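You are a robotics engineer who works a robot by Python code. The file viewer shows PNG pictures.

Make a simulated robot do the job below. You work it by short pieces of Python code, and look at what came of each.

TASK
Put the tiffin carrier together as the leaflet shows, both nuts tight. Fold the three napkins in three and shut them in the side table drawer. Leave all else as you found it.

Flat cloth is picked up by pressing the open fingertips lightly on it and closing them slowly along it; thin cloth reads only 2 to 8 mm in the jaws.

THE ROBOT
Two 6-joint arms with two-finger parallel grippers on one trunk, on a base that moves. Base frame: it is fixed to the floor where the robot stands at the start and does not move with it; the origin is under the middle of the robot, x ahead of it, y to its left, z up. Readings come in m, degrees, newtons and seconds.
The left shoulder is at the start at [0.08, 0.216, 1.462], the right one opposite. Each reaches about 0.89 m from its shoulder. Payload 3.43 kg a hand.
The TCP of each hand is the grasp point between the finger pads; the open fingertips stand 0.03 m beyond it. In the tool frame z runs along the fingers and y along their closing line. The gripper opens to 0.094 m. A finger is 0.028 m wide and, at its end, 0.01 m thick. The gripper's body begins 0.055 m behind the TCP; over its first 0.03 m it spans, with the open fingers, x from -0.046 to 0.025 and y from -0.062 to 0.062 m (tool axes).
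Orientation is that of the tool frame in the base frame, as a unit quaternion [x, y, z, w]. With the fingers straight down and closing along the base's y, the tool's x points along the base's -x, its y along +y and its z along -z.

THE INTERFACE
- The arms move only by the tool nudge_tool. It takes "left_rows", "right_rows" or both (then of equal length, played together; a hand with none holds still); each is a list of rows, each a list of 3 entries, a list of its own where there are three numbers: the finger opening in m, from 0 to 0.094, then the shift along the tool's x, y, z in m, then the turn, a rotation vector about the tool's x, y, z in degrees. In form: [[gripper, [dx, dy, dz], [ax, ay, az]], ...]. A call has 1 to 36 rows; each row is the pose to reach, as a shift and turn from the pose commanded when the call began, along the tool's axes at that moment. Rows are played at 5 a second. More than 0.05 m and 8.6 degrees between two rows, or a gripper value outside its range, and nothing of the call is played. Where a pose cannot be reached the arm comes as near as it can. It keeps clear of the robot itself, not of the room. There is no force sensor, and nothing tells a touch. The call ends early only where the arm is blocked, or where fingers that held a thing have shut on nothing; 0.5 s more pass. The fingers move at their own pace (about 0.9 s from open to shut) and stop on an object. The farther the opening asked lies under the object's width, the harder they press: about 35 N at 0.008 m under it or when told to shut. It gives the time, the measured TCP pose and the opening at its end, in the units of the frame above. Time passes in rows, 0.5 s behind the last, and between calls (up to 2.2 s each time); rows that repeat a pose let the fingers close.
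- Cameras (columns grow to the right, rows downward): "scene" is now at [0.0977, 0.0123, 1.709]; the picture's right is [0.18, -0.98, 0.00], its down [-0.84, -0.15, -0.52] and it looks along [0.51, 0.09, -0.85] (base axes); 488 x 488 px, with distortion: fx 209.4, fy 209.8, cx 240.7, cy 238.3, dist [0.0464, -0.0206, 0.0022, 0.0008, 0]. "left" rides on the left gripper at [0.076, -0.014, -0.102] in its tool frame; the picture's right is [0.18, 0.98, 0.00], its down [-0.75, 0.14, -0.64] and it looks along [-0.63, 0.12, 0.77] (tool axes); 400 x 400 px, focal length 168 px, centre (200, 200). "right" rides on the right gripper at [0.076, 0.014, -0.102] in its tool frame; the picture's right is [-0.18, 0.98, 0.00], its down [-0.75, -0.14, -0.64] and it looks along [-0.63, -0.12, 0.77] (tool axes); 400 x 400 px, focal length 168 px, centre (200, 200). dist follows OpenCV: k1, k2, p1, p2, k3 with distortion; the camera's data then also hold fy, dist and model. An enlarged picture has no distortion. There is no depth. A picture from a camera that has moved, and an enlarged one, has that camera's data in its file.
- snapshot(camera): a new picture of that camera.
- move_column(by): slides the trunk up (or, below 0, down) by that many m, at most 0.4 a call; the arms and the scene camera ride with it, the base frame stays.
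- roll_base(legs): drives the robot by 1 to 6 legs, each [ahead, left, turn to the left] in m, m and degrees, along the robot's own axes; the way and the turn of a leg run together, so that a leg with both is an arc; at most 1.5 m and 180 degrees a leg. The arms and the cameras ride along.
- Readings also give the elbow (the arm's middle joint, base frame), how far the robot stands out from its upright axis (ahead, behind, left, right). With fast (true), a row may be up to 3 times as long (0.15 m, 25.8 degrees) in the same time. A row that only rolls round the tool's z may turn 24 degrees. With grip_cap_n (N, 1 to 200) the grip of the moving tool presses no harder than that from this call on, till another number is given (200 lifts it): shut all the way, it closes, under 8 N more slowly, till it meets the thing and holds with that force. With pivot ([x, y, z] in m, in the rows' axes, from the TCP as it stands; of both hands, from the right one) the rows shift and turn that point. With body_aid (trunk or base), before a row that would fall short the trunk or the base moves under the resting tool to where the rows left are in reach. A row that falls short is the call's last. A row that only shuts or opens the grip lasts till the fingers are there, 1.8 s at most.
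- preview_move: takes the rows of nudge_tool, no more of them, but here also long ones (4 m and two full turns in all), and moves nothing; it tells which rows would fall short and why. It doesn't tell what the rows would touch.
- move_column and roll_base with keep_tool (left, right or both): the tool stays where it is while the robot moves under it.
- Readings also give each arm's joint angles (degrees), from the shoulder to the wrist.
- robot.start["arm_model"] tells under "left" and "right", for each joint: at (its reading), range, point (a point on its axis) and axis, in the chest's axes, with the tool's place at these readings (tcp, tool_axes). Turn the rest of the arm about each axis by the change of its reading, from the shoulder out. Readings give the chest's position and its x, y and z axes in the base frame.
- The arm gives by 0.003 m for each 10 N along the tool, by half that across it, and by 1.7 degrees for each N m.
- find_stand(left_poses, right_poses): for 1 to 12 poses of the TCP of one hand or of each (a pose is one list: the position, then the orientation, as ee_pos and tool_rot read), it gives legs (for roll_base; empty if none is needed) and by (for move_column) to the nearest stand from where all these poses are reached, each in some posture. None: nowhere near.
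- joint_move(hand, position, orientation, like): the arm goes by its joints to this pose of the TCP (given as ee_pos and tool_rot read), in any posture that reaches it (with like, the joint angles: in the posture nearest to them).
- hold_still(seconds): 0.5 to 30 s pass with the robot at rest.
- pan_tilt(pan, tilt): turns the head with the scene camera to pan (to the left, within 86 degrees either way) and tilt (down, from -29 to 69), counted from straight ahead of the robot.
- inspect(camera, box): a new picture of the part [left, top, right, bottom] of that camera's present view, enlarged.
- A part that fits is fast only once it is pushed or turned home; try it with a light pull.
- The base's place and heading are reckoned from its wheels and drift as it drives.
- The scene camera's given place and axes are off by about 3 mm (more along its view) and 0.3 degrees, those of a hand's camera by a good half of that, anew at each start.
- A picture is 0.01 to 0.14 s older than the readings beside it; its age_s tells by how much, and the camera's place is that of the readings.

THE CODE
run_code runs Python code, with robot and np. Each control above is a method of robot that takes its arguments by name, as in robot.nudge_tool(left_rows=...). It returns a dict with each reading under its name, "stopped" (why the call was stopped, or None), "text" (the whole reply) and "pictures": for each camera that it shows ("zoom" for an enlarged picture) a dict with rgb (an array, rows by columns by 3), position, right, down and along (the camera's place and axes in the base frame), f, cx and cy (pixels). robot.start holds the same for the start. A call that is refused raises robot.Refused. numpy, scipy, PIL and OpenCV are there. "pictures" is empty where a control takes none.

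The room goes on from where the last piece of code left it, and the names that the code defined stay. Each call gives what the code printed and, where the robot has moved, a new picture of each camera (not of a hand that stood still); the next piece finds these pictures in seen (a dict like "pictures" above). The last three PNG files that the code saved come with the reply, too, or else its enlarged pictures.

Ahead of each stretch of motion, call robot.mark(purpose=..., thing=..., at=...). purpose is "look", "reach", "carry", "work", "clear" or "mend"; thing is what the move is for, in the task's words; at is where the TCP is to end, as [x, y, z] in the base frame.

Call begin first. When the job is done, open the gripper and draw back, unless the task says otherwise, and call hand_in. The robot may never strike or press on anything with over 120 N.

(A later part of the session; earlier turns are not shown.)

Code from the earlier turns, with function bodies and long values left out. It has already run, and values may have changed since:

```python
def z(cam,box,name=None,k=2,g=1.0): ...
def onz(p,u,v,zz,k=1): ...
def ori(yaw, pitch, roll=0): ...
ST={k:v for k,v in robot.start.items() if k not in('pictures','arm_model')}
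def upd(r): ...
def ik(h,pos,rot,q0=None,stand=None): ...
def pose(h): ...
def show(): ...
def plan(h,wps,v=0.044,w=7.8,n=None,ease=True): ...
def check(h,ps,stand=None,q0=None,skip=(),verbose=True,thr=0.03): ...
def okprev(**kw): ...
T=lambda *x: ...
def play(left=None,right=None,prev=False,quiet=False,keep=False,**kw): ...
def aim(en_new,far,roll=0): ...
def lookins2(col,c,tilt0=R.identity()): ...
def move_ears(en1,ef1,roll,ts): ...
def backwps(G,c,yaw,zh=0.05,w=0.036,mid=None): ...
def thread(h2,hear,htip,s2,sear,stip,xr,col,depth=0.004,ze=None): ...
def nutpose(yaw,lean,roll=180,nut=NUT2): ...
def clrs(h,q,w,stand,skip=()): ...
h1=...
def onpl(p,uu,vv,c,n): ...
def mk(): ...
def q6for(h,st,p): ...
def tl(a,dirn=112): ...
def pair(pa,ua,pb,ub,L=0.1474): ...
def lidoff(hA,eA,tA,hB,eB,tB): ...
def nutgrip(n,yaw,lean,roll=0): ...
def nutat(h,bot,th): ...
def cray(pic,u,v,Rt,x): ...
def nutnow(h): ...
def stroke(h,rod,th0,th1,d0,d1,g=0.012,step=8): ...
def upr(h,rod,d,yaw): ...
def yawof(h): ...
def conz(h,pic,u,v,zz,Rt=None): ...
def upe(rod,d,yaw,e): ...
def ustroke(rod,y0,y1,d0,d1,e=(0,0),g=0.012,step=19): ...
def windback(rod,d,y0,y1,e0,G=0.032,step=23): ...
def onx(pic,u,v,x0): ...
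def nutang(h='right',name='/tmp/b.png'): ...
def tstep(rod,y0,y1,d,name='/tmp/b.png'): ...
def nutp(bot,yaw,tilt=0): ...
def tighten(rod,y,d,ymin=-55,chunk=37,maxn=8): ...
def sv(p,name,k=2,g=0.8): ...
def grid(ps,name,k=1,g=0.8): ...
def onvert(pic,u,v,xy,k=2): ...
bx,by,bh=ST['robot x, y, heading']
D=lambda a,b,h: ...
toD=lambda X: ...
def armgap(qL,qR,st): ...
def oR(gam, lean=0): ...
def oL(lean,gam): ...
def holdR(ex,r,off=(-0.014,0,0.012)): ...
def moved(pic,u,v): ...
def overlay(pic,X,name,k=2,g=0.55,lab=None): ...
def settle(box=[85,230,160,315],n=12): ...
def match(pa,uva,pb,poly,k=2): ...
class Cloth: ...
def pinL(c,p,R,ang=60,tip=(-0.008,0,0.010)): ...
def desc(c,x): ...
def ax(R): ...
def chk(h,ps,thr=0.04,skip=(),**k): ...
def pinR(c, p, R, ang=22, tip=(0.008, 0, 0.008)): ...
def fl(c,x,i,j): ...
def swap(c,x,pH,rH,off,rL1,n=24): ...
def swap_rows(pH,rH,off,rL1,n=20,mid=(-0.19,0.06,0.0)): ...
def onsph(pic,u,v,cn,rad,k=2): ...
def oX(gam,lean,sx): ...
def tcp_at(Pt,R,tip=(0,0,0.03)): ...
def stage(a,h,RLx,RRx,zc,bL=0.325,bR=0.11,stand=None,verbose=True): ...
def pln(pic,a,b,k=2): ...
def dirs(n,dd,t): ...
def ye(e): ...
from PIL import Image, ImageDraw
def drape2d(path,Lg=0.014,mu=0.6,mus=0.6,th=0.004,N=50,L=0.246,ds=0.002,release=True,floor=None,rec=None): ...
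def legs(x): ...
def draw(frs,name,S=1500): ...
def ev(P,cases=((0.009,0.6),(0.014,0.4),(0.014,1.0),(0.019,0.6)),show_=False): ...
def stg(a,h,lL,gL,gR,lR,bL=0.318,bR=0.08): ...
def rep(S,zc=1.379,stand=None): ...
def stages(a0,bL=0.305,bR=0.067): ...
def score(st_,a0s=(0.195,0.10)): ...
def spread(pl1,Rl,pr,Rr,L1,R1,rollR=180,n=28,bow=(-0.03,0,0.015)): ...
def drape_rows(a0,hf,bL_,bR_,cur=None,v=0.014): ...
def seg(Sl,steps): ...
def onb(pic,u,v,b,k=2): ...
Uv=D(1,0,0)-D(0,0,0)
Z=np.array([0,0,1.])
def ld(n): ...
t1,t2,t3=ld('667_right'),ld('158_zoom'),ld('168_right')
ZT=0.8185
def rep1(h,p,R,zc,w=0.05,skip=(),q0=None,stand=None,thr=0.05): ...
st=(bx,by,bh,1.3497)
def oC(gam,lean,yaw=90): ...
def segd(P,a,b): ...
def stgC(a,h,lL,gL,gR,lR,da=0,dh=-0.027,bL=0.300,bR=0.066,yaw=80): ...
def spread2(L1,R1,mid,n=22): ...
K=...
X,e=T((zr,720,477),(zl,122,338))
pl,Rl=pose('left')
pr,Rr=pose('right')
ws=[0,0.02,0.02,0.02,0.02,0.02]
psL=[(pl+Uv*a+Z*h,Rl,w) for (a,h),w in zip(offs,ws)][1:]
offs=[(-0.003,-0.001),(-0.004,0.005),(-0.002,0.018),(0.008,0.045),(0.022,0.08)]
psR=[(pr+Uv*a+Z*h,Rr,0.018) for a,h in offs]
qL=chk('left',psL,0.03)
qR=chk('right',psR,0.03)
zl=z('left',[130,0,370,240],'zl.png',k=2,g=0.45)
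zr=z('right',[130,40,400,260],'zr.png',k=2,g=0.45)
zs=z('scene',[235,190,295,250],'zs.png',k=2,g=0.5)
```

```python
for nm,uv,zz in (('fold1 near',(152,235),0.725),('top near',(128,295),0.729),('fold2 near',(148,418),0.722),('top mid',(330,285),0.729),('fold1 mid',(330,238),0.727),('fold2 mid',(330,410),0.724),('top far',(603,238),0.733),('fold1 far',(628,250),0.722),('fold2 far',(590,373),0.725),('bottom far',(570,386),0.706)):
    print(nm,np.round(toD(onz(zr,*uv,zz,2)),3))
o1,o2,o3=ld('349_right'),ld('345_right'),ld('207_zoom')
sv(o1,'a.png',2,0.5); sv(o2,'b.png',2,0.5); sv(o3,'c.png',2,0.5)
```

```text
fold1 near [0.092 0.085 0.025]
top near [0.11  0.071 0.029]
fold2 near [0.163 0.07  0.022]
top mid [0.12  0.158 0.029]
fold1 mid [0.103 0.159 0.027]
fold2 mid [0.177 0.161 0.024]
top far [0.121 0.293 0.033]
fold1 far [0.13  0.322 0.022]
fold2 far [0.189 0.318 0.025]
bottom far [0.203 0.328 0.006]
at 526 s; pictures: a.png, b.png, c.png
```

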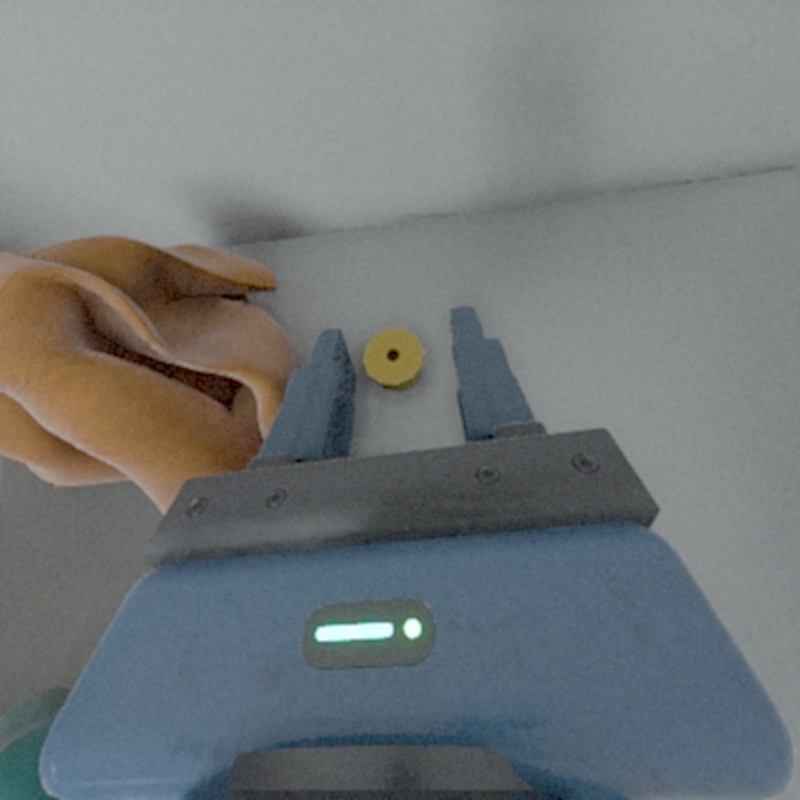

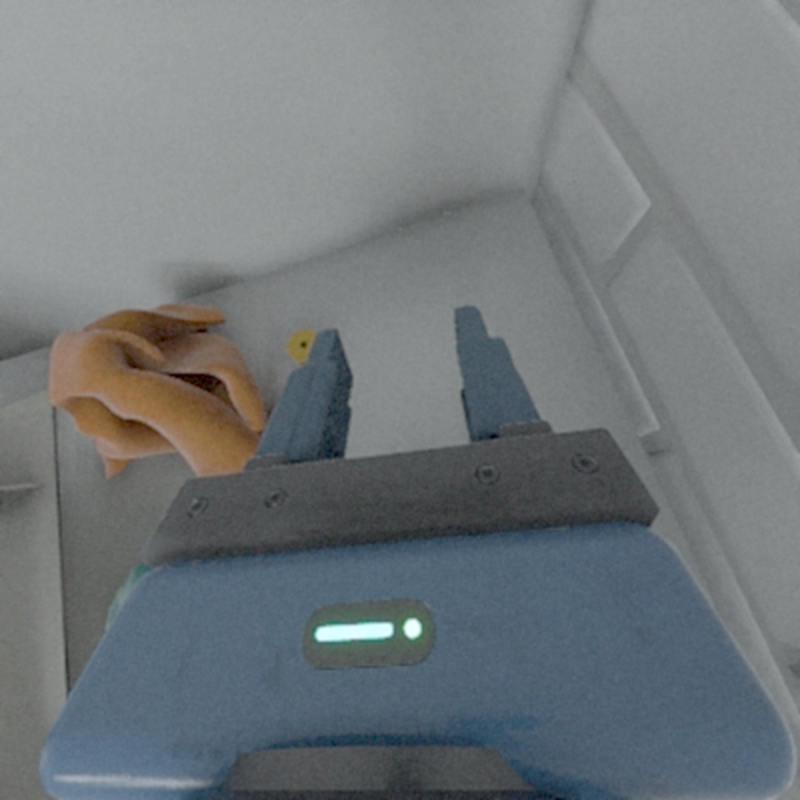

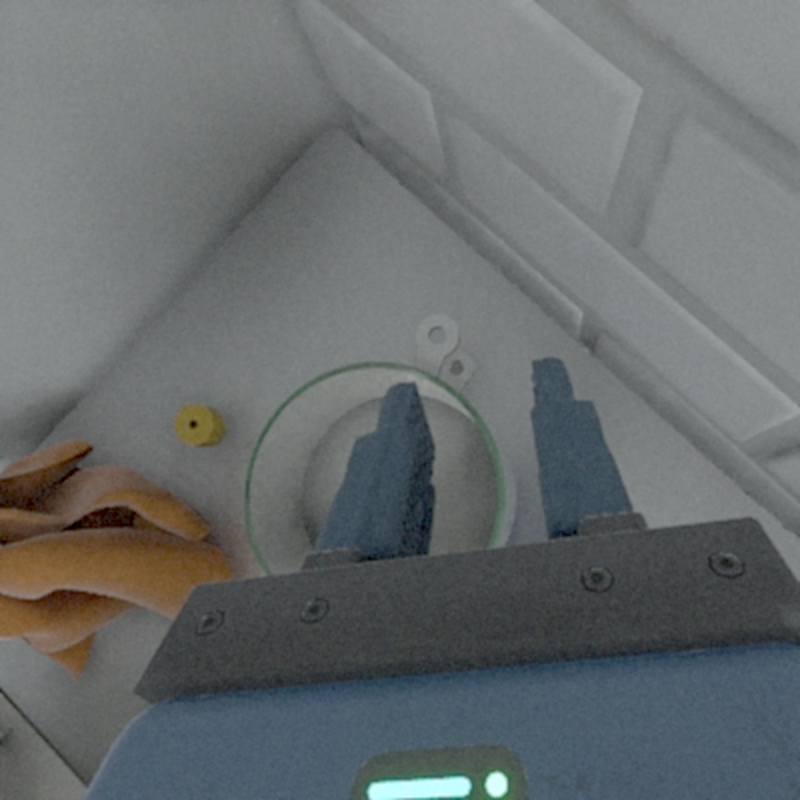

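```python
print('tip',T((t2,260,615),(h1,143,640),(o2,107,479),(o3,78,678)))
print('roll end',T((t2,378,472),(zs,572,585)), T((o3,232,572),(zs,572,585)))
print('plate',[tuple(np.round(onz(t2,u,v,ZT+0.003,2)[:2],3).tolist()) for u,v in [(118,607),(210,663),(460,798)]])
crop=Image.fromarray((255*(t2['rgb']/255.)**0.55).astype('uint8')).crop((35,170,205,320)).resize((1020,900),Image.BICUBIC); crop.save('a.png')
for zc in (1.10,1.17,1.24):
    for yaw in (100,115,130):
        for lean in (40,48,56):
            R=ori(yaw,lean,180); p=np.array([1.01,0.30,ZT+0.001])-R.apply([-0.014,0,0.03])
            q,e,c=rep1('right',p,R,zc,w=0.035,skip=('teal','orange'),q0=np.array([20,50,0,50,20,-60,150.]),thr=0.06); c.pop('hand-table',0)
            if e<0.005: print(zc,yaw,lean,q,e,c)
```

```text
tip (array([1.0024, 0.2921, 0.8205]), [0.00029392274853863994, 0.001001771919036565, 0.0007366178980719099, 0.0017017627391440935])
roll end (array([1.1318, 0.2717, 0.8338]), [0.001542956700100061, 0.0015429567001003033]) (array([1.136 , 0.2781, 0.8278]), [0.00033616998649352726, 0.00033616998649352157])
plate [(0.941, 0.377), (0.953, 0.301), (0.995, 0.109)]
1.1 100 40 [ 26.  45.   0.  77.  20. -87. 153.] 0.0 {'hand-strut': 0.006, 'upper-table': -0.007, 'upper-leaf': 0.01, 'fore-table': 0.003, 'fore-leaf': 0.012, 'fore-strut': -0.061}
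1.1 100 48 [ 27.  40.   0.  82.  25. -81. 151.] 0.0 {'hand-strut': 0.005, 'upper-table': -0.03, 'upper-leaf': 0.03, 'fore-table': -0.02, 'fore-leaf': 0.027, 'fore-strut': -0.053}
1.1 100 56 [ 28.  36.   0.  86.  30. -74. 149.] 0.0 {'hand-strut': 0.005, 'upper-table': -0.045, 'fore-table': -0.035, 'fore-strut': -0.045}
1.1 115 40 [ 28.  49.   0.  69.  30. -90. 137.] 0.0 {'hand-strut': 0.015, 'upper-table': 0.013, 'upper-leaf': 0.011, 'fore-table': 0.023, 'fore-leaf': 0.019, 'fore-strut': -0.043}
1.1 115 48 [ 30.  45.   0.  73.  36. -85. 136.] 0.0 {'hand-strut': 0.018, 'upper-table': -0.007, 'upper-leaf': 0.03, 'fore-table': 0.003, 'fore-leaf': 0.036, 'fore-strut': -0.031}
1.1 115 56 [ 32.  41.   0.  76.  43. -80. 133.] 0.0 {'hand-strut': 0.021, 'upper-table': -0.025, 'fore-table': -0.015, 'fore-strut': -0.02}
1.1 130 40 [ 30.  55.   0.  57.  36. -93. 121.] 0.0 {'hand-strut': 0.024, 'upper-leaf': 0.005, 'upper-strut': 0.035, 'fore-leaf': 0.015, 'fore-strut': -0.039}
1.1 130 48 [ 32.  52.   0.  60.  44. -90. 120.] 0.0 {'hand-strut': 0.025, 'upper-table': 0.028, 'upper-leaf': 0.023, 'fore-table': 0.038, 'fore-leaf': 0.033, 'fore-strut': -0.021}
1.1 130 56 [ 34.  49.   0.  61.  52. -86. 117.] 0.0 {'hand-strut': 0.026, 'upper-table': 0.014, 'upper-leaf': 0.039, 'fore-table': 0.023, 'fore-strut': -0.004}
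1.17 100 40 [ 26.  41.   0.  72.  21. -78. 150.] 0.0 {'hand-strut': 0.006, 'upper-leaf': 0.011, 'fore-leaf': -0.007, 'fore-strut': -0.057}
1.17 100 48 [ 27.  36.   0.  77.  26. -72. 147.] 0.0 {'hand-strut': 0.005, 'upper-table': 0.022, 'upper-leaf': 0.033, 'fore-table': 0.032, 'fore-leaf': 0.008, 'fore-strut': -0.05}
1.17 100 56 [ 28.  32.   0.  79.  32. -65. 143.] 0.0 {'hand-strut': 0.005, 'upper-table': 0.01, 'fore-table': 0.015, 'fore-leaf': 0.023, 'fore-strut': -0.042}
1.17 115 40 [ 28.  45.   0.  64.  30. -82. 133.] 0.0 {'hand-strut': 0.015, 'upper-leaf': 0.005, 'fore-leaf': -0.0, 'fore-strut': -0.042}
1.17 115 48 [ 30.  41.   0.  67.  37. -77. 130.] 0.0 {'hand-strut': 0.018, 'upper-leaf': 0.025, 'fore-leaf': 0.017, 'fore-strut': -0.034}
1.17 115 56 [ 32.  38.   0.  69.  45. -72. 126.] 0.0 {'hand-strut': 0.021, 'upper-table': 0.03, 'fore-table': 0.033, 'fore-leaf': 0.033, 'fore-strut': -0.021}
1.17 130 40 [ 30.  52.   0.  51.  36. -86. 116.] 0.0 {'hand-strut': 0.024, 'upper-leaf': -0.008, 'fore-leaf': -0.005, 'fore-strut': -0.035}
1.17 130 48 [ 32.  49.   0.  52.  44. -83. 112.] 0.0 {'hand-strut': 0.025, 'upper-leaf': 0.009, 'fore-leaf': 0.013, 'fore-strut': -0.018}
1.17 130 56 [ 34.  47.   0.  52.  53. -80. 108.] 0.0 {'hand-strut': 0.026, 'upper-leaf': 0.024, 'fore-leaf': 0.028, 'fore-strut': -0.005}
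1.24 100 40 [ 26.  38.   0.  64.  22. -68. 145.] 0.0 {'hand-strut': 0.006, 'upper-leaf': 0.023, 'fore-leaf': -0.027, 'fore-strut': -0.045}
1.24 100 48 [ 27.  34.   0.  68.  28. -62. 142.] 0.0 {'hand-strut': 0.005, 'fore-leaf': -0.008, 'fore-strut': -0.053}
1.24 100 56 [ 28.  30.   0.  70.  36. -55. 136.] 0.0 {'hand-strut': 0.005, 'fore-leaf': 0.005, 'fore-strut': -0.045}
1.24 115 40 [ 28.  43.   0.  55.  31. -72. 127.] 0.0 {'hand-strut': 0.015, 'upper-leaf': 0.01, 'fore-leaf': -0.02, 'fore-strut': -0.034}
1.24 115 48 [ 30.  40.   0.  57.  39. -68. 122.] 0.0 {'hand-strut': 0.018, 'upper-leaf': 0.027, 'fore-leaf': -0.002, 'fore-strut': -0.03}
1.24 115 56 [ 32.  37.   0.  58.  48. -64. 116.] 0.0 {'hand-strut': 0.021, 'fore-leaf': 0.013, 'fore-strut': -0.021}
1.24 130 40 [ 30.  52.   0.  38.  38. -75. 108.] 0.0 {'hand-strut': 0.024, 'upper-leaf': -0.011, 'fore-leaf': -0.027, 'fore-strut': -0.012}
1.24 130 48 [ 32.  50.   0.  38.  46. -73. 103.] 0.0 {'hand-strut': 0.025, 'upper-leaf': 0.001, 'fore-leaf': -0.011, 'fore-strut': -0.014}
1.24 130 56 [ 34.  49.   0.  36.  56. -71.  96.] 0.0 {'hand-strut': 0.026, 'upper-leaf': 0.011, 'fore-leaf': 0.003, 'fore-strut': -0.005}
at 526 s; pictures: a.png
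```

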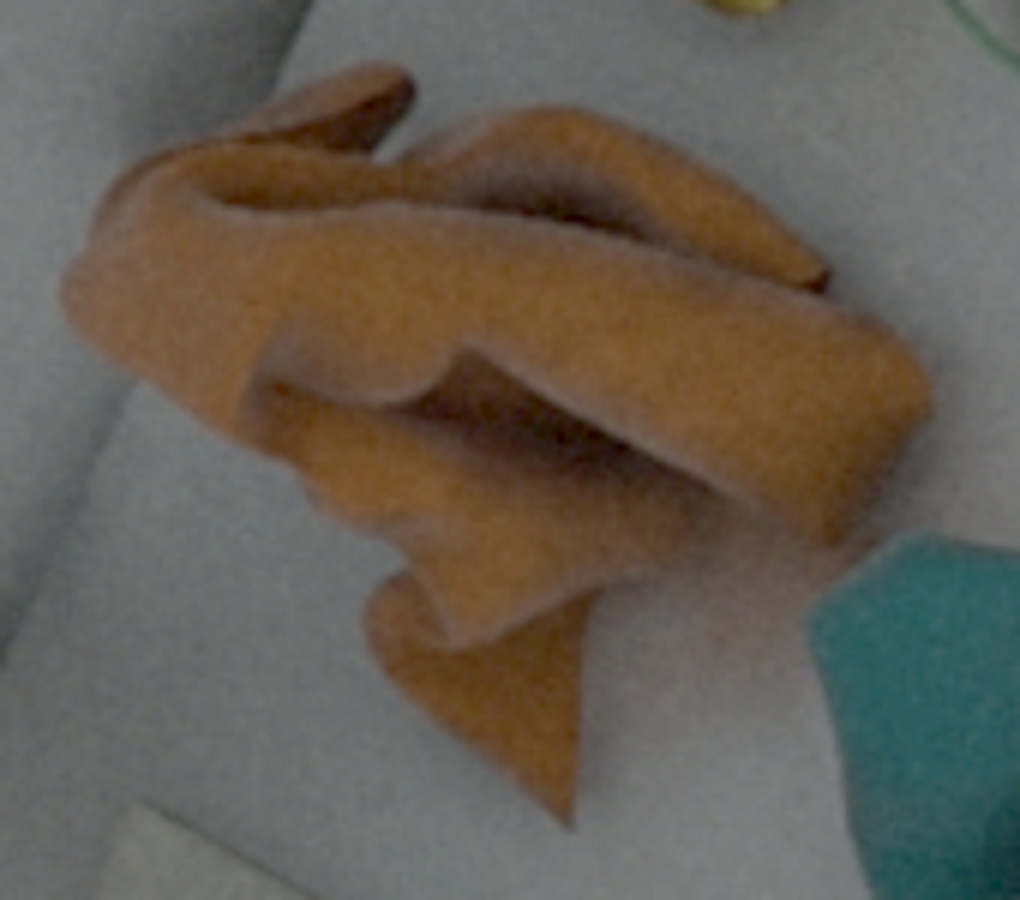

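```python
print('east tip',T((t2,2*(35+825/6),2*(170+280/6)),(o3,207,535)))
for zc in (1.14,1.2,1.26,1.31,1.35):
    for yaw in (85,100,115):
        for lean in (32,40,48,56,64):
            R=ori(yaw,lean,180); p=np.array([1.125,0.295,ZT+0.004])-R.apply([-0.014,0,0.03])
            q,e,c=rep1('right',p,R,zc,w=0.05,skip=('teal','orange'),q0=np.array([20,50,0,50,20,-60,150.]),thr=0.06); c.pop('hand-table',0)
            if e<0.002 and q[3]>20 and min(list(c.values())+[1])>0.025: print(zc,yaw,lean,q,c)
```

```text
east tip (array([1.1361, 0.3069, 0.8268]), [5.181839445468589e-05, 5.181839445468624e-05])
1.14 115 48 [ 40.  55.   0.  47.  42. -78. 118.] {'fore-strut': 0.03}
1.14 115 56 [ 41.  52.   0.  49.  50. -75. 114.] {}
1.14 115 64 [ 43.  49.   0.  49.  59. -71. 109.] {}
1.2 100 56 [ 39.  41.   0.  58.  43. -61. 126.] {'fore-strut': 0.03}
1.2 100 64 [ 40.  38.   0.  58.  53. -56. 119.] {'fore-strut': 0.04}
1.2 115 56 [ 41.  52.   0.  37.  53. -68. 105.] {'upper-leaf': 0.039}
1.2 115 64 [ 43.  51.   0.  34.  63. -65.  97.] {}
1.26 100 56 [ 39.  42.   0.  45.  48. -53. 116.] {'fore-leaf': 0.035, 'fore-strut': 0.03}
1.26 100 64 [ 40.  40.   0.  44.  60. -49. 106.] {'fore-strut': 0.04}
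at 526 s; pictures: none, as the robot has not moved
```

```python
rO=ori(108,57,180); pO=np.array([1.125,0.295,ZT+0.004])-rO.apply([-0.014,0,0.03]); pHovO=pO-rO.apply([0,0,0.055])+np.array([0.035,0,0.055]); print(pO,pHovO)
dz=0.15
wR=[(np.array([0.56,0.02,0.97]),ori(125,35,135),0.03),(np.array([0.60,0.08,1.14]),ori(115,55,160),0.04),(np.array([0.80,0.19,1.21]),ori(105,66,175),0.05),(np.array([1.02,0.24,1.22]),ori(102,66,180),0.05),(np.array([1.165,0.245,1.16]),ori(103,61,180),0.05),(pHovO+Z*dz,ori(105,57,180),0.05)]
psR=plan('right',wR); n=len(psR)
wL=[(np.array([0.385,0.17,0.93]),oL(38,15),0.03),(np.array([0.34,0.04,1.12]),ori(36,66,180),0.04)]
psL=plan('left',wL); print(n,len(psL)); psL=psL+[psL[-1]]*(n-len(psL))
oR_=check('right',psR,thr=0.07,skip=('teal',)); oL_=check('left',psL,thr=0.06)
print([armgap(a,b,st) for a,b in zip(oL_[0],oR_[0])][:8])
for zc in (1.3,1.25,1.2):
    print(zc,{k:round(v,3) for k,v in clrs('right',oR_[0][-1],0.05,(bx,by,bh,zc),('teal',)).items() if v<0.07},{k:round(v,3) for k,v in clrs('left',oL_[0][-1],0.05,(bx,by,bh,zc)).items() if v<0.09})
print(okprev(left=psL,right=psR))
```

```text
[1.1304 0.2783 0.8506] [1.1797 0.2345 0.9355]
26 19
right 26 rows, ik err 0.0 q end [ 46.  46.   0.  65.  47. -77. 125.] min [-41.   4.   0.  65.  -4. -93. 125.] max [ 46.  47.   0. 134.  47. -77. 166.] step 9.0
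   near: {('hand', 'table'): (0.058, 1), ('hand', 'rodR'): (0.016, 4), ('hand', 'stack'): (0.024, 5), ('hand', 'handle'): (0.053, 7), ('upper', 'leaf'): (0.051, 20), ('fore', 'leaf'): (0.009, 18)}
left 26 rows, ik err 0.0 q end [  29.   13.    0.  122.   70. -104.  133.] min [   5.   13.    0.   61.   31. -112.   -1.] max [ 29.  31.   0. 122.  73. -77. 133.] step 12.0
   near: {}
[0.03, 0.075, 0.119, 0.143, 0.161, 0.16, 0.162, 0.172]
1.3 {} {}
1.25 {} {}
1.2 {'hand-orange': 0.032} {}
26 rows: every row is in reach
True
at 526 s; pictures: scene
```

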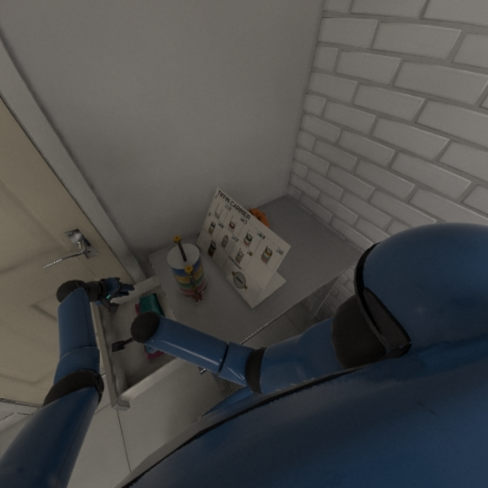

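```python
wR=[(np.array([0.50,0.0,0.97]),ori(122,33,125),0.03),(np.array([0.53,0.08,1.15]),ori(118,55,150),0.04),(np.array([0.78,0.22,1.26]),ori(106,68,172),0.05),(np.array([1.03,0.28,1.30]),ori(102,68,180),0.05),(np.array([1.185,0.255,1.21]),ori(103,62,180),0.05),(pHovO+Z*dz,ori(105,57,180),0.05)]
psR=plan('right',wR); n=len(psR)
psL=plan('left',wL); psL=psL+[psL[-1]]*(n-len(psL))
oR_=check('right',psR,thr=0.07,skip=('teal',)); oL_=check('left',psL,thr=0.06)
g=[armgap(a,b,st) for a,b in zip(oL_[0],oR_[0])]; print(g[:8])
ok=oR_[1]<1e-3 and min(v[0] for k,v in oR_[2].items())>0.04 and min(g)>0.02 and okprev(left=psL,right=psR)
if ok:
    robot.mark(purpose='reach',thing='orange napkin',at=[float(v) for v in pO])
    r=play(left=psL,right=psR)
    if r['stopped'] is None: upd(robot.move_column(by=-dz)); show()
    zr=z('right',[60,60,260,260],'zr.png',k=2,g=0.5)
```

```text
right 30 rows, ik err 0.0 q end [ 46.  46.   0.  65.  47. -77. 125.] min [-43.   8.   0.  65.  -6. -93. 125.] max [ 46.  55.   0. 128.  48. -77. 164.] step 9.0
   near: {('upper', 'leaf'): (0.028, 20), ('fore', 'leaf'): (0.033, 20)}
left 30 rows, ik err 0.0 q end [  29.   13.    0.  122.   70. -104.  133.] min [   5.   13.    0.   61.   31. -112.   -1.] max [ 29.  31.   0. 122.  73. -77. 133.] step 12.0
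   near: {}
[0.017, 0.041, 0.078, 0.107, 0.118, 0.111, 0.111, 0.127]
at 526 s; pictures: none, as the robot has not moved
```

```python
wR=[(np.array([0.515,0.0,0.96]),ori(125,33,125),0.03),(np.array([0.54,0.05,1.14]),ori(118,53,150),0.04),(np.array([0.77,0.11,1.22]),ori(102,63,170),0.05),(np.array([1.01,0.12,1.225]),ori(92,60,180),0.05),(np.array([1.165,0.15,1.17]),ori(95,57,180),0.05),(pHovO+Z*dz,ori(105,57,180),0.05)]
psR=plan('right',wR); n=len(psR)
psL=plan('left',wL); psL=psL+[psL[-1]]*(n-len(psL))
oR_=check('right',psR,thr=0.07,skip=('teal',)); oL_=check('left',psL,thr=0.06)
g=[armgap(a,b,st) for a,b in zip(oL_[0],oR_[0])]; print(g[:8])
ok=oR_[1]<1e-3 and min(v[0] for k,v in oR_[2].items())>0.04 and min(g)>0.018 and okprev(left=psL,right=psR)
if ok:
    robot.mark(purpose='reach',thing='orange napkin',at=[float(v) for v in pO])
    r=play(left=psL,right=psR)
    if r['stopped'] is None: upd(robot.move_column(by=-dz)); show()
    zr=z('right',[60,60,260,260],'zr.png',k=2,g=0.5)
```

```text
right 27 rows, ik err 0.0 q end [ 46.  46.   0.  65.  47. -77. 125.] min [ -42.    6.    0.   65.   -7. -101.  125.] max [ 49.  46.   0. 141.  47. -77. 170.] step 11.0
   near: {('hand', 'rodR'): (0.062, 3), ('fore', 'leaf'): (0.053, 19)}
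left 27 rows, ik err 0.0 q end [  29.   13.    0.  122.   70. -104.  133.] min [   5.   13.    0.   61.   31. -112.   -1.] max [ 29.  31.   0. 122.  73. -77. 133.] step 12.0
   near: {}
[0.022, 0.054, 0.095, 0.125, 0.132, 0.128, 0.128, 0.139]
27 rows: every row is in reach
left 27 rows; off mm [0.  1.8 0.8] deg [ 0.03 -0.07 -0.31] w 0.0406
right 27 rows; off mm [-0.9  2.4  0.5] deg [-0.01  0.14  0.24] w 0.0503
left [0.3393 0.0413 0.9718] z [ 0.744  0.532 -0.404] y [ 0.582 -0.813 -0.   ] w 0.0406 q [29.0, 13.9, 0.0, 121.0, 70.1, -104.0, 133.2] elb [0.319, -0.281, 0.857]
right [1.1777 0.2362 0.937 ] z [-0.222  0.807 -0.547] y [ 0.965  0.264 -0.002] w 0.0503 q [46.0, 45.8, 0.0, 64.4, 47.1, -77.1, 125.0] elb [1.01, -0.156, 0.974]
base [0.6034, -0.4555, 92.9] chest [0.6035, -0.455, 1.1998] out [0.7, 0.36, 0.46, 0.7] t 534.5
at 535 s; pictures: scene, right, left, zr.png
```

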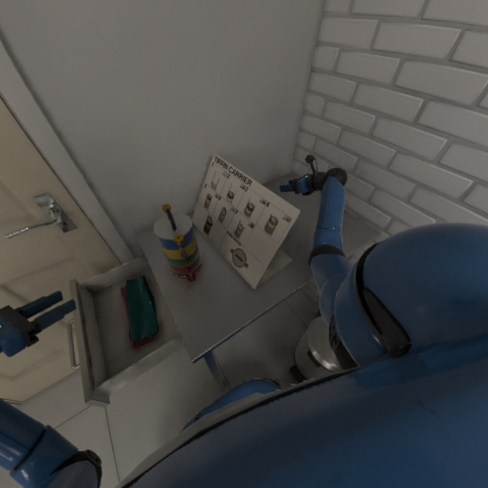

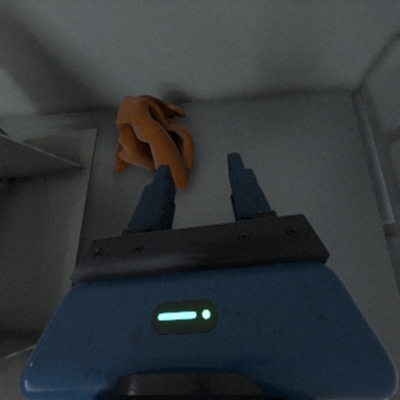

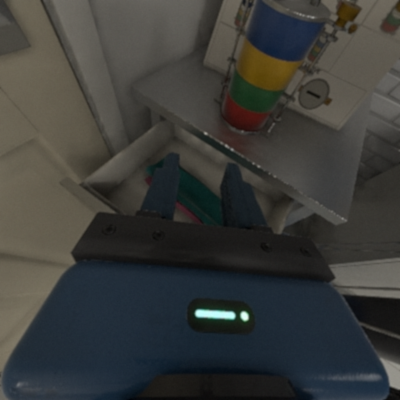

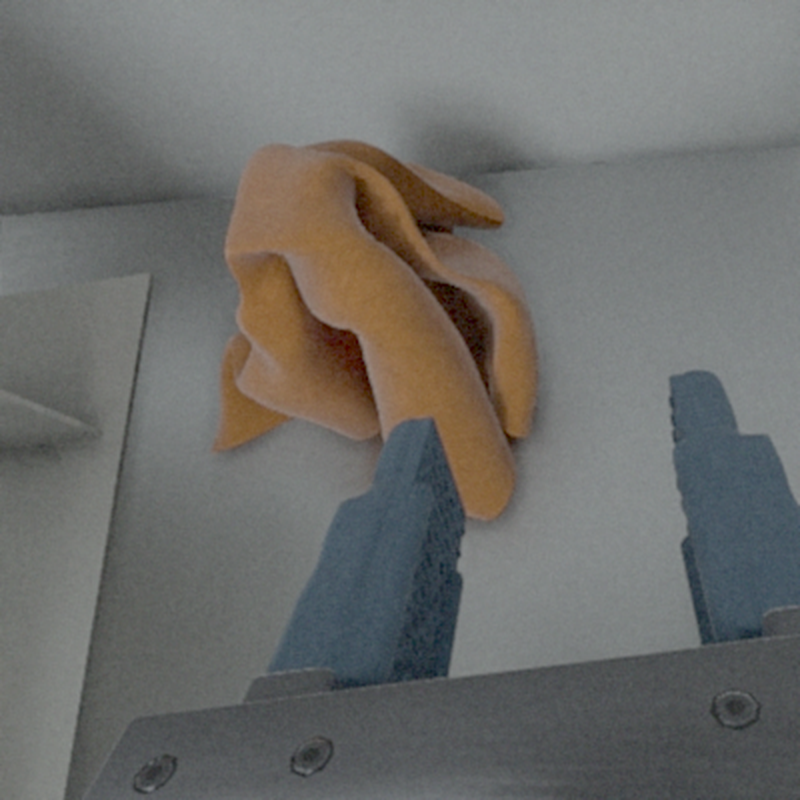

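```python
zr2=z('right',[145,125,215,195],'zr.png',k=2,g=0.45)
for nm,a,b in (('roll tip',(490,520),(378,472)),('east tip',(527,436),(345,434)),('roll left',(385,440),(345,520))):
    print(nm,T((zr,*a),(t2,*b)))
for u,v in ((490,520),(515,480),(527,436),(465,515),(380,430),(480,400)): print((u,v),np.round(conz('right',zr,u,v,ZT+0.008),4))
```

```text
roll tip (array([1.1315, 0.2705, 0.8331]), [0.0004188952594650796, 0.00041889525946523816])
east tip (array([1.135 , 0.3108, 0.8213]), [0.0003522551543520879, 0.00035225515435224447])
roll left (array([1.0765, 0.3035, 0.8024]), [0.010960340422236415, 0.010960340422236552])
(490, 520) [1.1294 0.2752 0.8265]
(515, 480) [1.136  0.2922 0.8265]
(527, 436) [1.1374 0.3108 0.8265]
(465, 515) [1.1193 0.2761 0.8265]
(380, 430) [1.0764 0.3081 0.8265]
(480, 400) [1.1154 0.3247 0.8265]
at 535 s; pictures: zr.png
```

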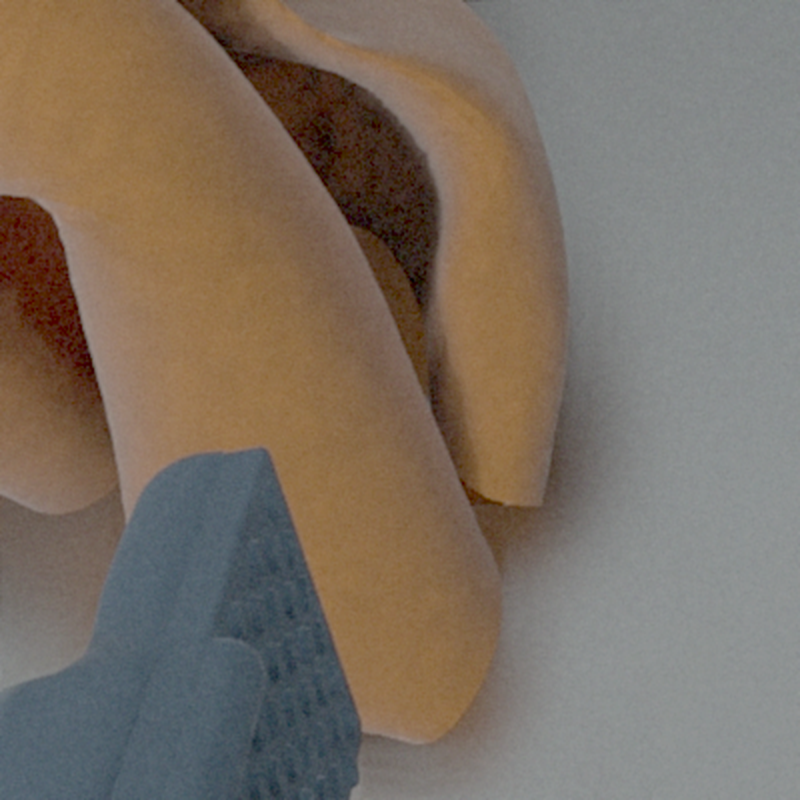

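```python
st=(bx,by,bh,1.1998)
rO=ori(110,56,180); pO=np.array([1.113,0.294,ZT+0.0035])-rO.apply([-0.014,0,0.03])
psR=plan('right',[(pO-rO.apply([0,0,0.04])+np.array([0.008,0,0.012]),rO,0.062),(pO,rO,0.062)],v=0.022)
o=check('right',psR,thr=0.06,skip=('teal','orange'))
if o[1]<1e-3 and min(v[0] for k,v in o[2].items() if k!=('hand','table'))>0.02 and okprev(right=psR):
    r=play(right=psR,keep=True)
    zr=z('right',[130,90,290,250],'zr.png',k=2,g=0.45)
```

```text
right 7 rows, ik err 0.0 q end [ 40.  45.   0.  50.  49. -67. 115.] min [ 40.  43.   0.  50.  47. -77. 115.] max [ 46.  45.   0.  64.  49. -67. 124.] step 4.0
   near: {('hand', 'table'): (0.003, 6), ('upper', 'leaf'): (0.047, 6), ('fore', 'leaf'): (0.051, 6), ('fore', 'strut'): (0.038, 6)}
7 rows: every row is in reach
right 7 rows; off mm [ 1.1  0.4 -0.7] deg [ 0.08 -0.04 -0.3 ] w 0.062
at 536 s; pictures: scene, right, zr.png
```

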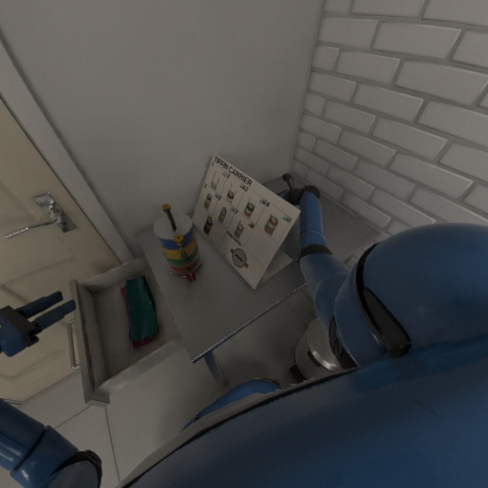

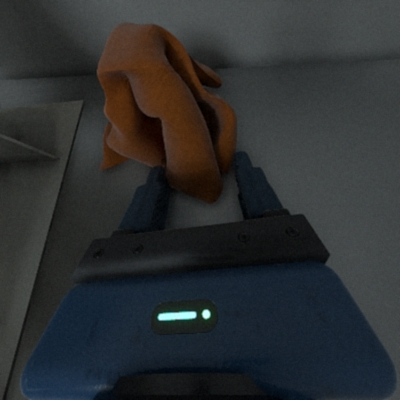

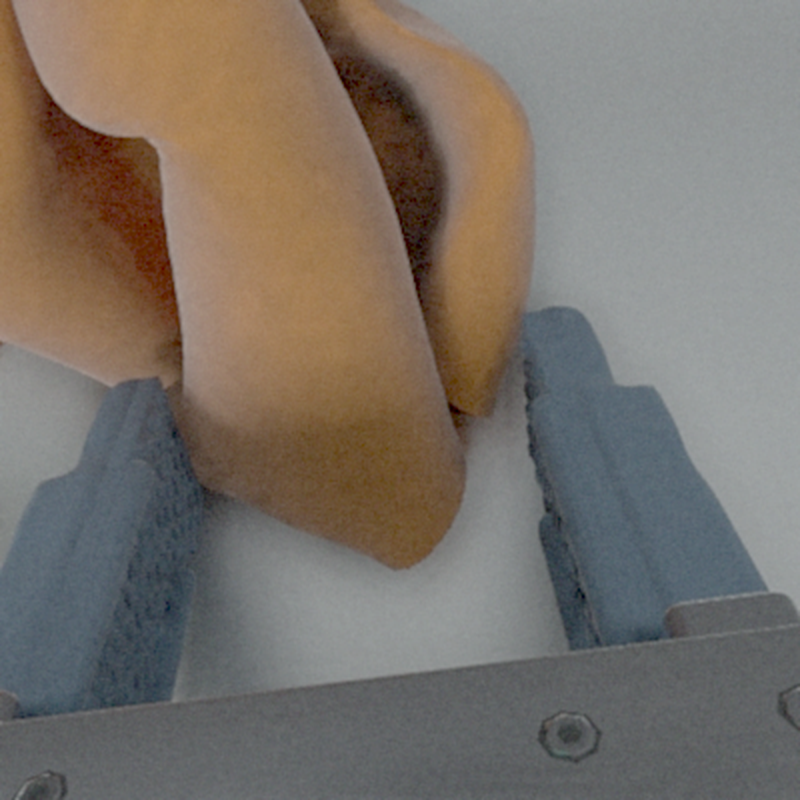

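```python
psR=[(pO,rO,w) for w in (0.048,0.034,0.02,0.0)]
robot.mark(purpose='work',thing='pinch the orange napkin',at=[float(v) for v in pO])
r=play(right=psR)
zr=z('right',[130,90,290,250],'zr.png',k=2,g=0.45)
p1=np.array([1.175,0.225,0.93]); r1=ori(103,58,180)
q,e=ik('right',p1,r1,stand=st)
for zc in (1.2,1.25,1.3,1.35,1.38): print(zc,{k:round(v,3) for k,v in clrs('right',q,0.0,(bx,by,bh,zc),('teal','orange')).items() if v<0.08})
```

```text
right 4 rows; off mm [ 1.3  0.3 -1.2] deg [ 0.17  0.08 -0.32] w 0.0059
1.2 {}
1.25 {}
1.3 {}
1.35 {}
1.38 {}
at 539 s; pictures: scene, right, zr.png
```

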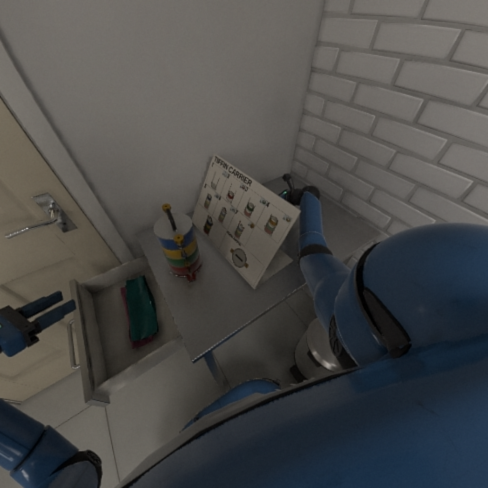

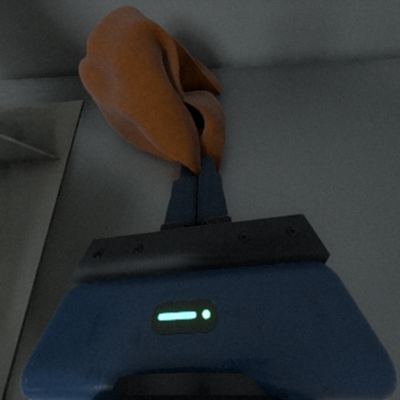

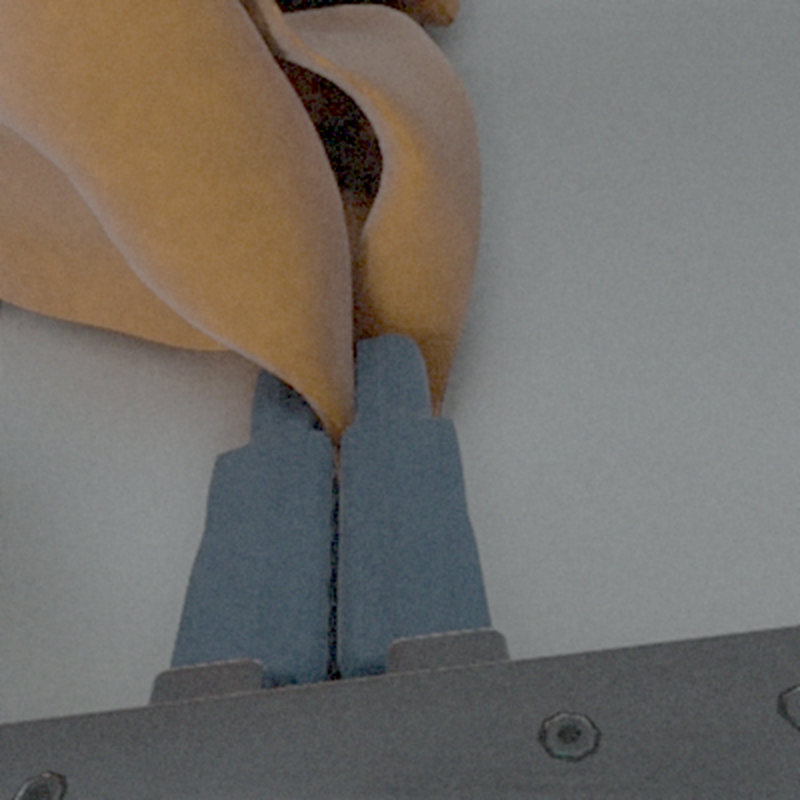

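```python
psR=plan('right',[(pO+np.array([0.012,-0.01,0.04]),rO,0.0),(p1,r1,0.0)],v=0.03)
o=check('right',psR,thr=0.05,skip=('teal','orange','table'))
robot.mark(purpose='carry',thing='orange napkin',at=[0.50,0.12,1.42])
r=play(right=psR)
if r['stopped'] is None and ST['right_gripper_width']>0.001:
    upd(robot.move_column(by=0.16)); st=(bx,by,bh,ST['chest position'][2])
    wR=[(np.array([1.165,0.15,1.26]),ori(97,68,175),0.0),(np.array([1.09,0.10,1.44]),ori(97,83,168),0.0),(np.array([0.87,0.10,1.485]),ori(114,86,158),0.0),(np.array([0.63,0.09,1.47]),ori(138,84,150),0.0),(np.array([0.50,0.12,1.42]),ori(152,80,148),0.0)]
    psR=plan('right',wR,v=0.04); o=check('right',psR,thr=0.06,skip=('teal','orange'))
    qLw=ik('left',*pose('left'),stand=st)[0]; g=min(armgap(qLw,b,st) for b in o[0]); print(g)
    if o[1]<1e-3 and min(v[0] for v in o[2].values())>0.04 and g>0.05 and okprev(right=psR):
        r=play(right=psR); print(r['stopped']); show()
```

```text
right 6 rows, ik err 0.0 q end [ 46.  42.   0.  70.  47. -76. 127.] min [ 40.  42.   0.  52.  47. -76. 116.] max [ 46.  46.   0.  70.  49. -68. 127.] step 5.0
   near: {('upper', 'leaf'): (0.048, 0), ('fore', 'strut'): (0.04, 0)}
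right 6 rows; off mm [-0.6  0.6  0.3] deg [-0.06 -0.24  0.15] w 0.0059
right 27 rows, ik err 0.0 q end [-17.  50.   0. 116.  42. -90. 139.] min [ -17.   40.    0.   74.   41. -101.  129.] max [ 53.  55.   0. 136.  56. -78. 165.] step 8.0
   near: {('upper', 'leaf'): (0.048, 15), ('fore', 'leaf'): (0.058, 15)}
0.245
27 rows: every row is in reach
right 27 rows; off mm [-1.   0.8 -0.6] deg [-0.06  0.18  0.01] w 0.0059
None
left [0.3392 0.0418 1.1306] z [ 0.744  0.532 -0.404] y [ 0.582 -0.813 -0.   ] w 0.0406 q [29.0, 13.8, 0.0, 120.9, 70.1, -103.9, 133.1] elb [0.32, -0.282, 1.017]
right [0.499  0.1208 1.4194] z [-0.87   0.462 -0.171] y [0.318 0.793 0.52 ] w 0.0059 q [-16.6, 50.0, 0.0, 116.1, 41.8, -89.6, 138.8] elb [0.715, -0.08, 1.156]
base [0.6034, -0.4555, 92.9] chest [0.6032, -0.4546, 1.3598] out [0.61, 0.36, 0.46, 0.33] t 550.1
at 550 s; pictures: scene, right, left
```

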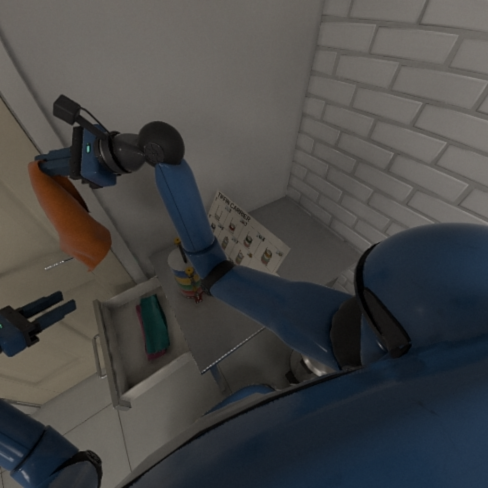

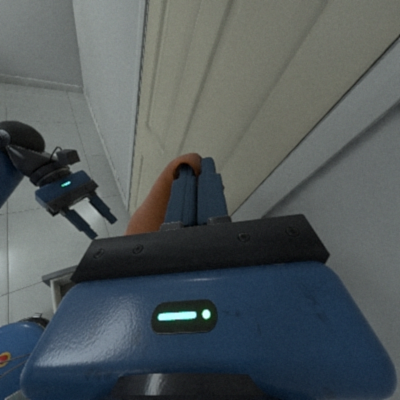

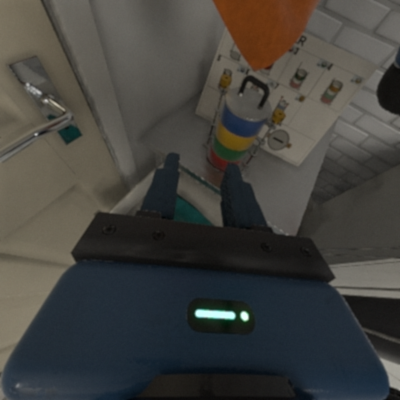

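```python
zl=z('left',[200,0,330,100],'zl.png',k=2,g=0.5)
zs=z('scene',[10,150,140,280],'zs.png',k=2,g=0.5)
```

```text
at 552 s; pictures: zl.png, zs.png
```

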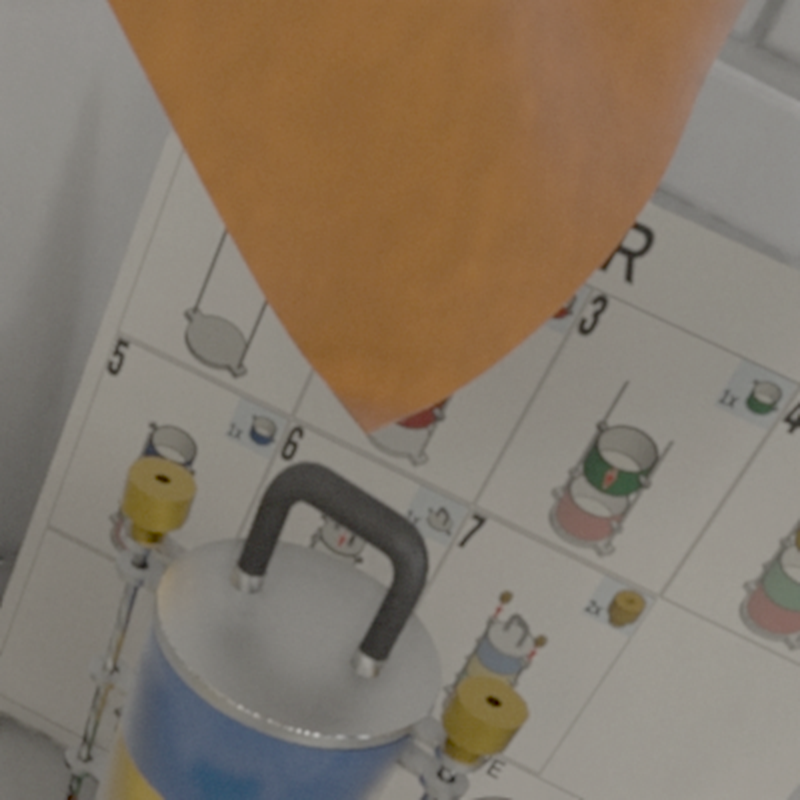

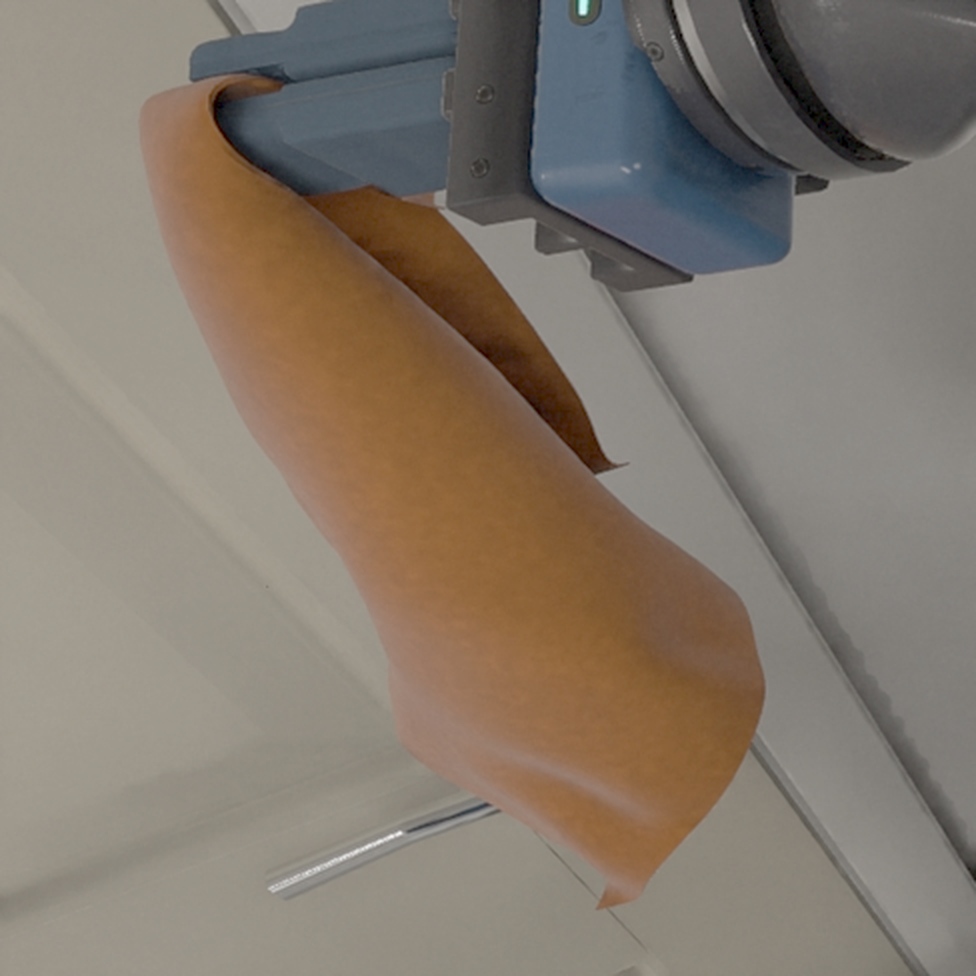

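```python
pr,Rr=pose('right'); hold=pr+Rr.apply([0,0,0.02])
K0,e=T((zs,596,910),(zl,368,434)); print(K0,e,np.linalg.norm(K0-hold),hold)
print('right edge'); match(zs,[(640,895),(660,866),(715,805),(752,745),(765,690)],zl,[(368,434),(440,400),(520,345),(600,265),(660,185),(700,80),(745,0)])
print('left edge'); match(zs,[(605,880),(535,830),(470,790),(400,740)],zl,[(368,434),(310,365),(230,230),(160,100),(108,0)])
for rad in (0.12,0.16,0.2,0.24): print(rad,onsph(zs,630,463,hold,rad))
zs2=z('scene',[72,245,107,280],'zs.png',k=2,g=0.5); zs3=z('scene',[25,145,85,205],'a.png',k=2,g=0.5); zr=z('right',[110,130,240,260],'zr.png',k=2,g=0.45)
```

```text
[0.4384 0.0715 1.1746] [0.0023214950266765566, 0.0023214950266765883] 0.25209994059706836 [0.4816 0.13   1.416 ]
right edge
(640, 895) [0.4585 0.0575 1.1924] 0.0
(660, 866) [0.4681 0.0587 1.2007] 0.0
(715, 805) [0.4894 0.0654 1.21  ] 0.0013
(752, 745) [0.505  0.0736 1.2127] 0.0081
(765, 690) [0.5145 0.0806 1.2171] 0.0157
left edge
(605, 880) [0.4415 0.0849 1.1759] 0.0002
(535, 830) [0.4286 0.102  1.1917] 0.0
(470, 790) [0.4179 0.1113 1.2044] 0.0032
(400, 740) [0.4104 0.1143 1.2154] 0.0149
0.12 [array([0.5328, 0.037 , 1.3601]), array([0.5082, 0.1288, 1.299 ])]
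0.16 [array([ 0.5466, -0.0146,  1.3944]), array([0.4943, 0.1804, 1.2646])]
0.2 [array([ 0.5574, -0.055 ,  1.4213]), array([0.4835, 0.2208, 1.2378])]
0.24 [array([ 0.5674, -0.0921,  1.446 ]), array([0.4736, 0.2579, 1.213 ])]
at 552 s; pictures: zs.png, a.png, zr.png
```

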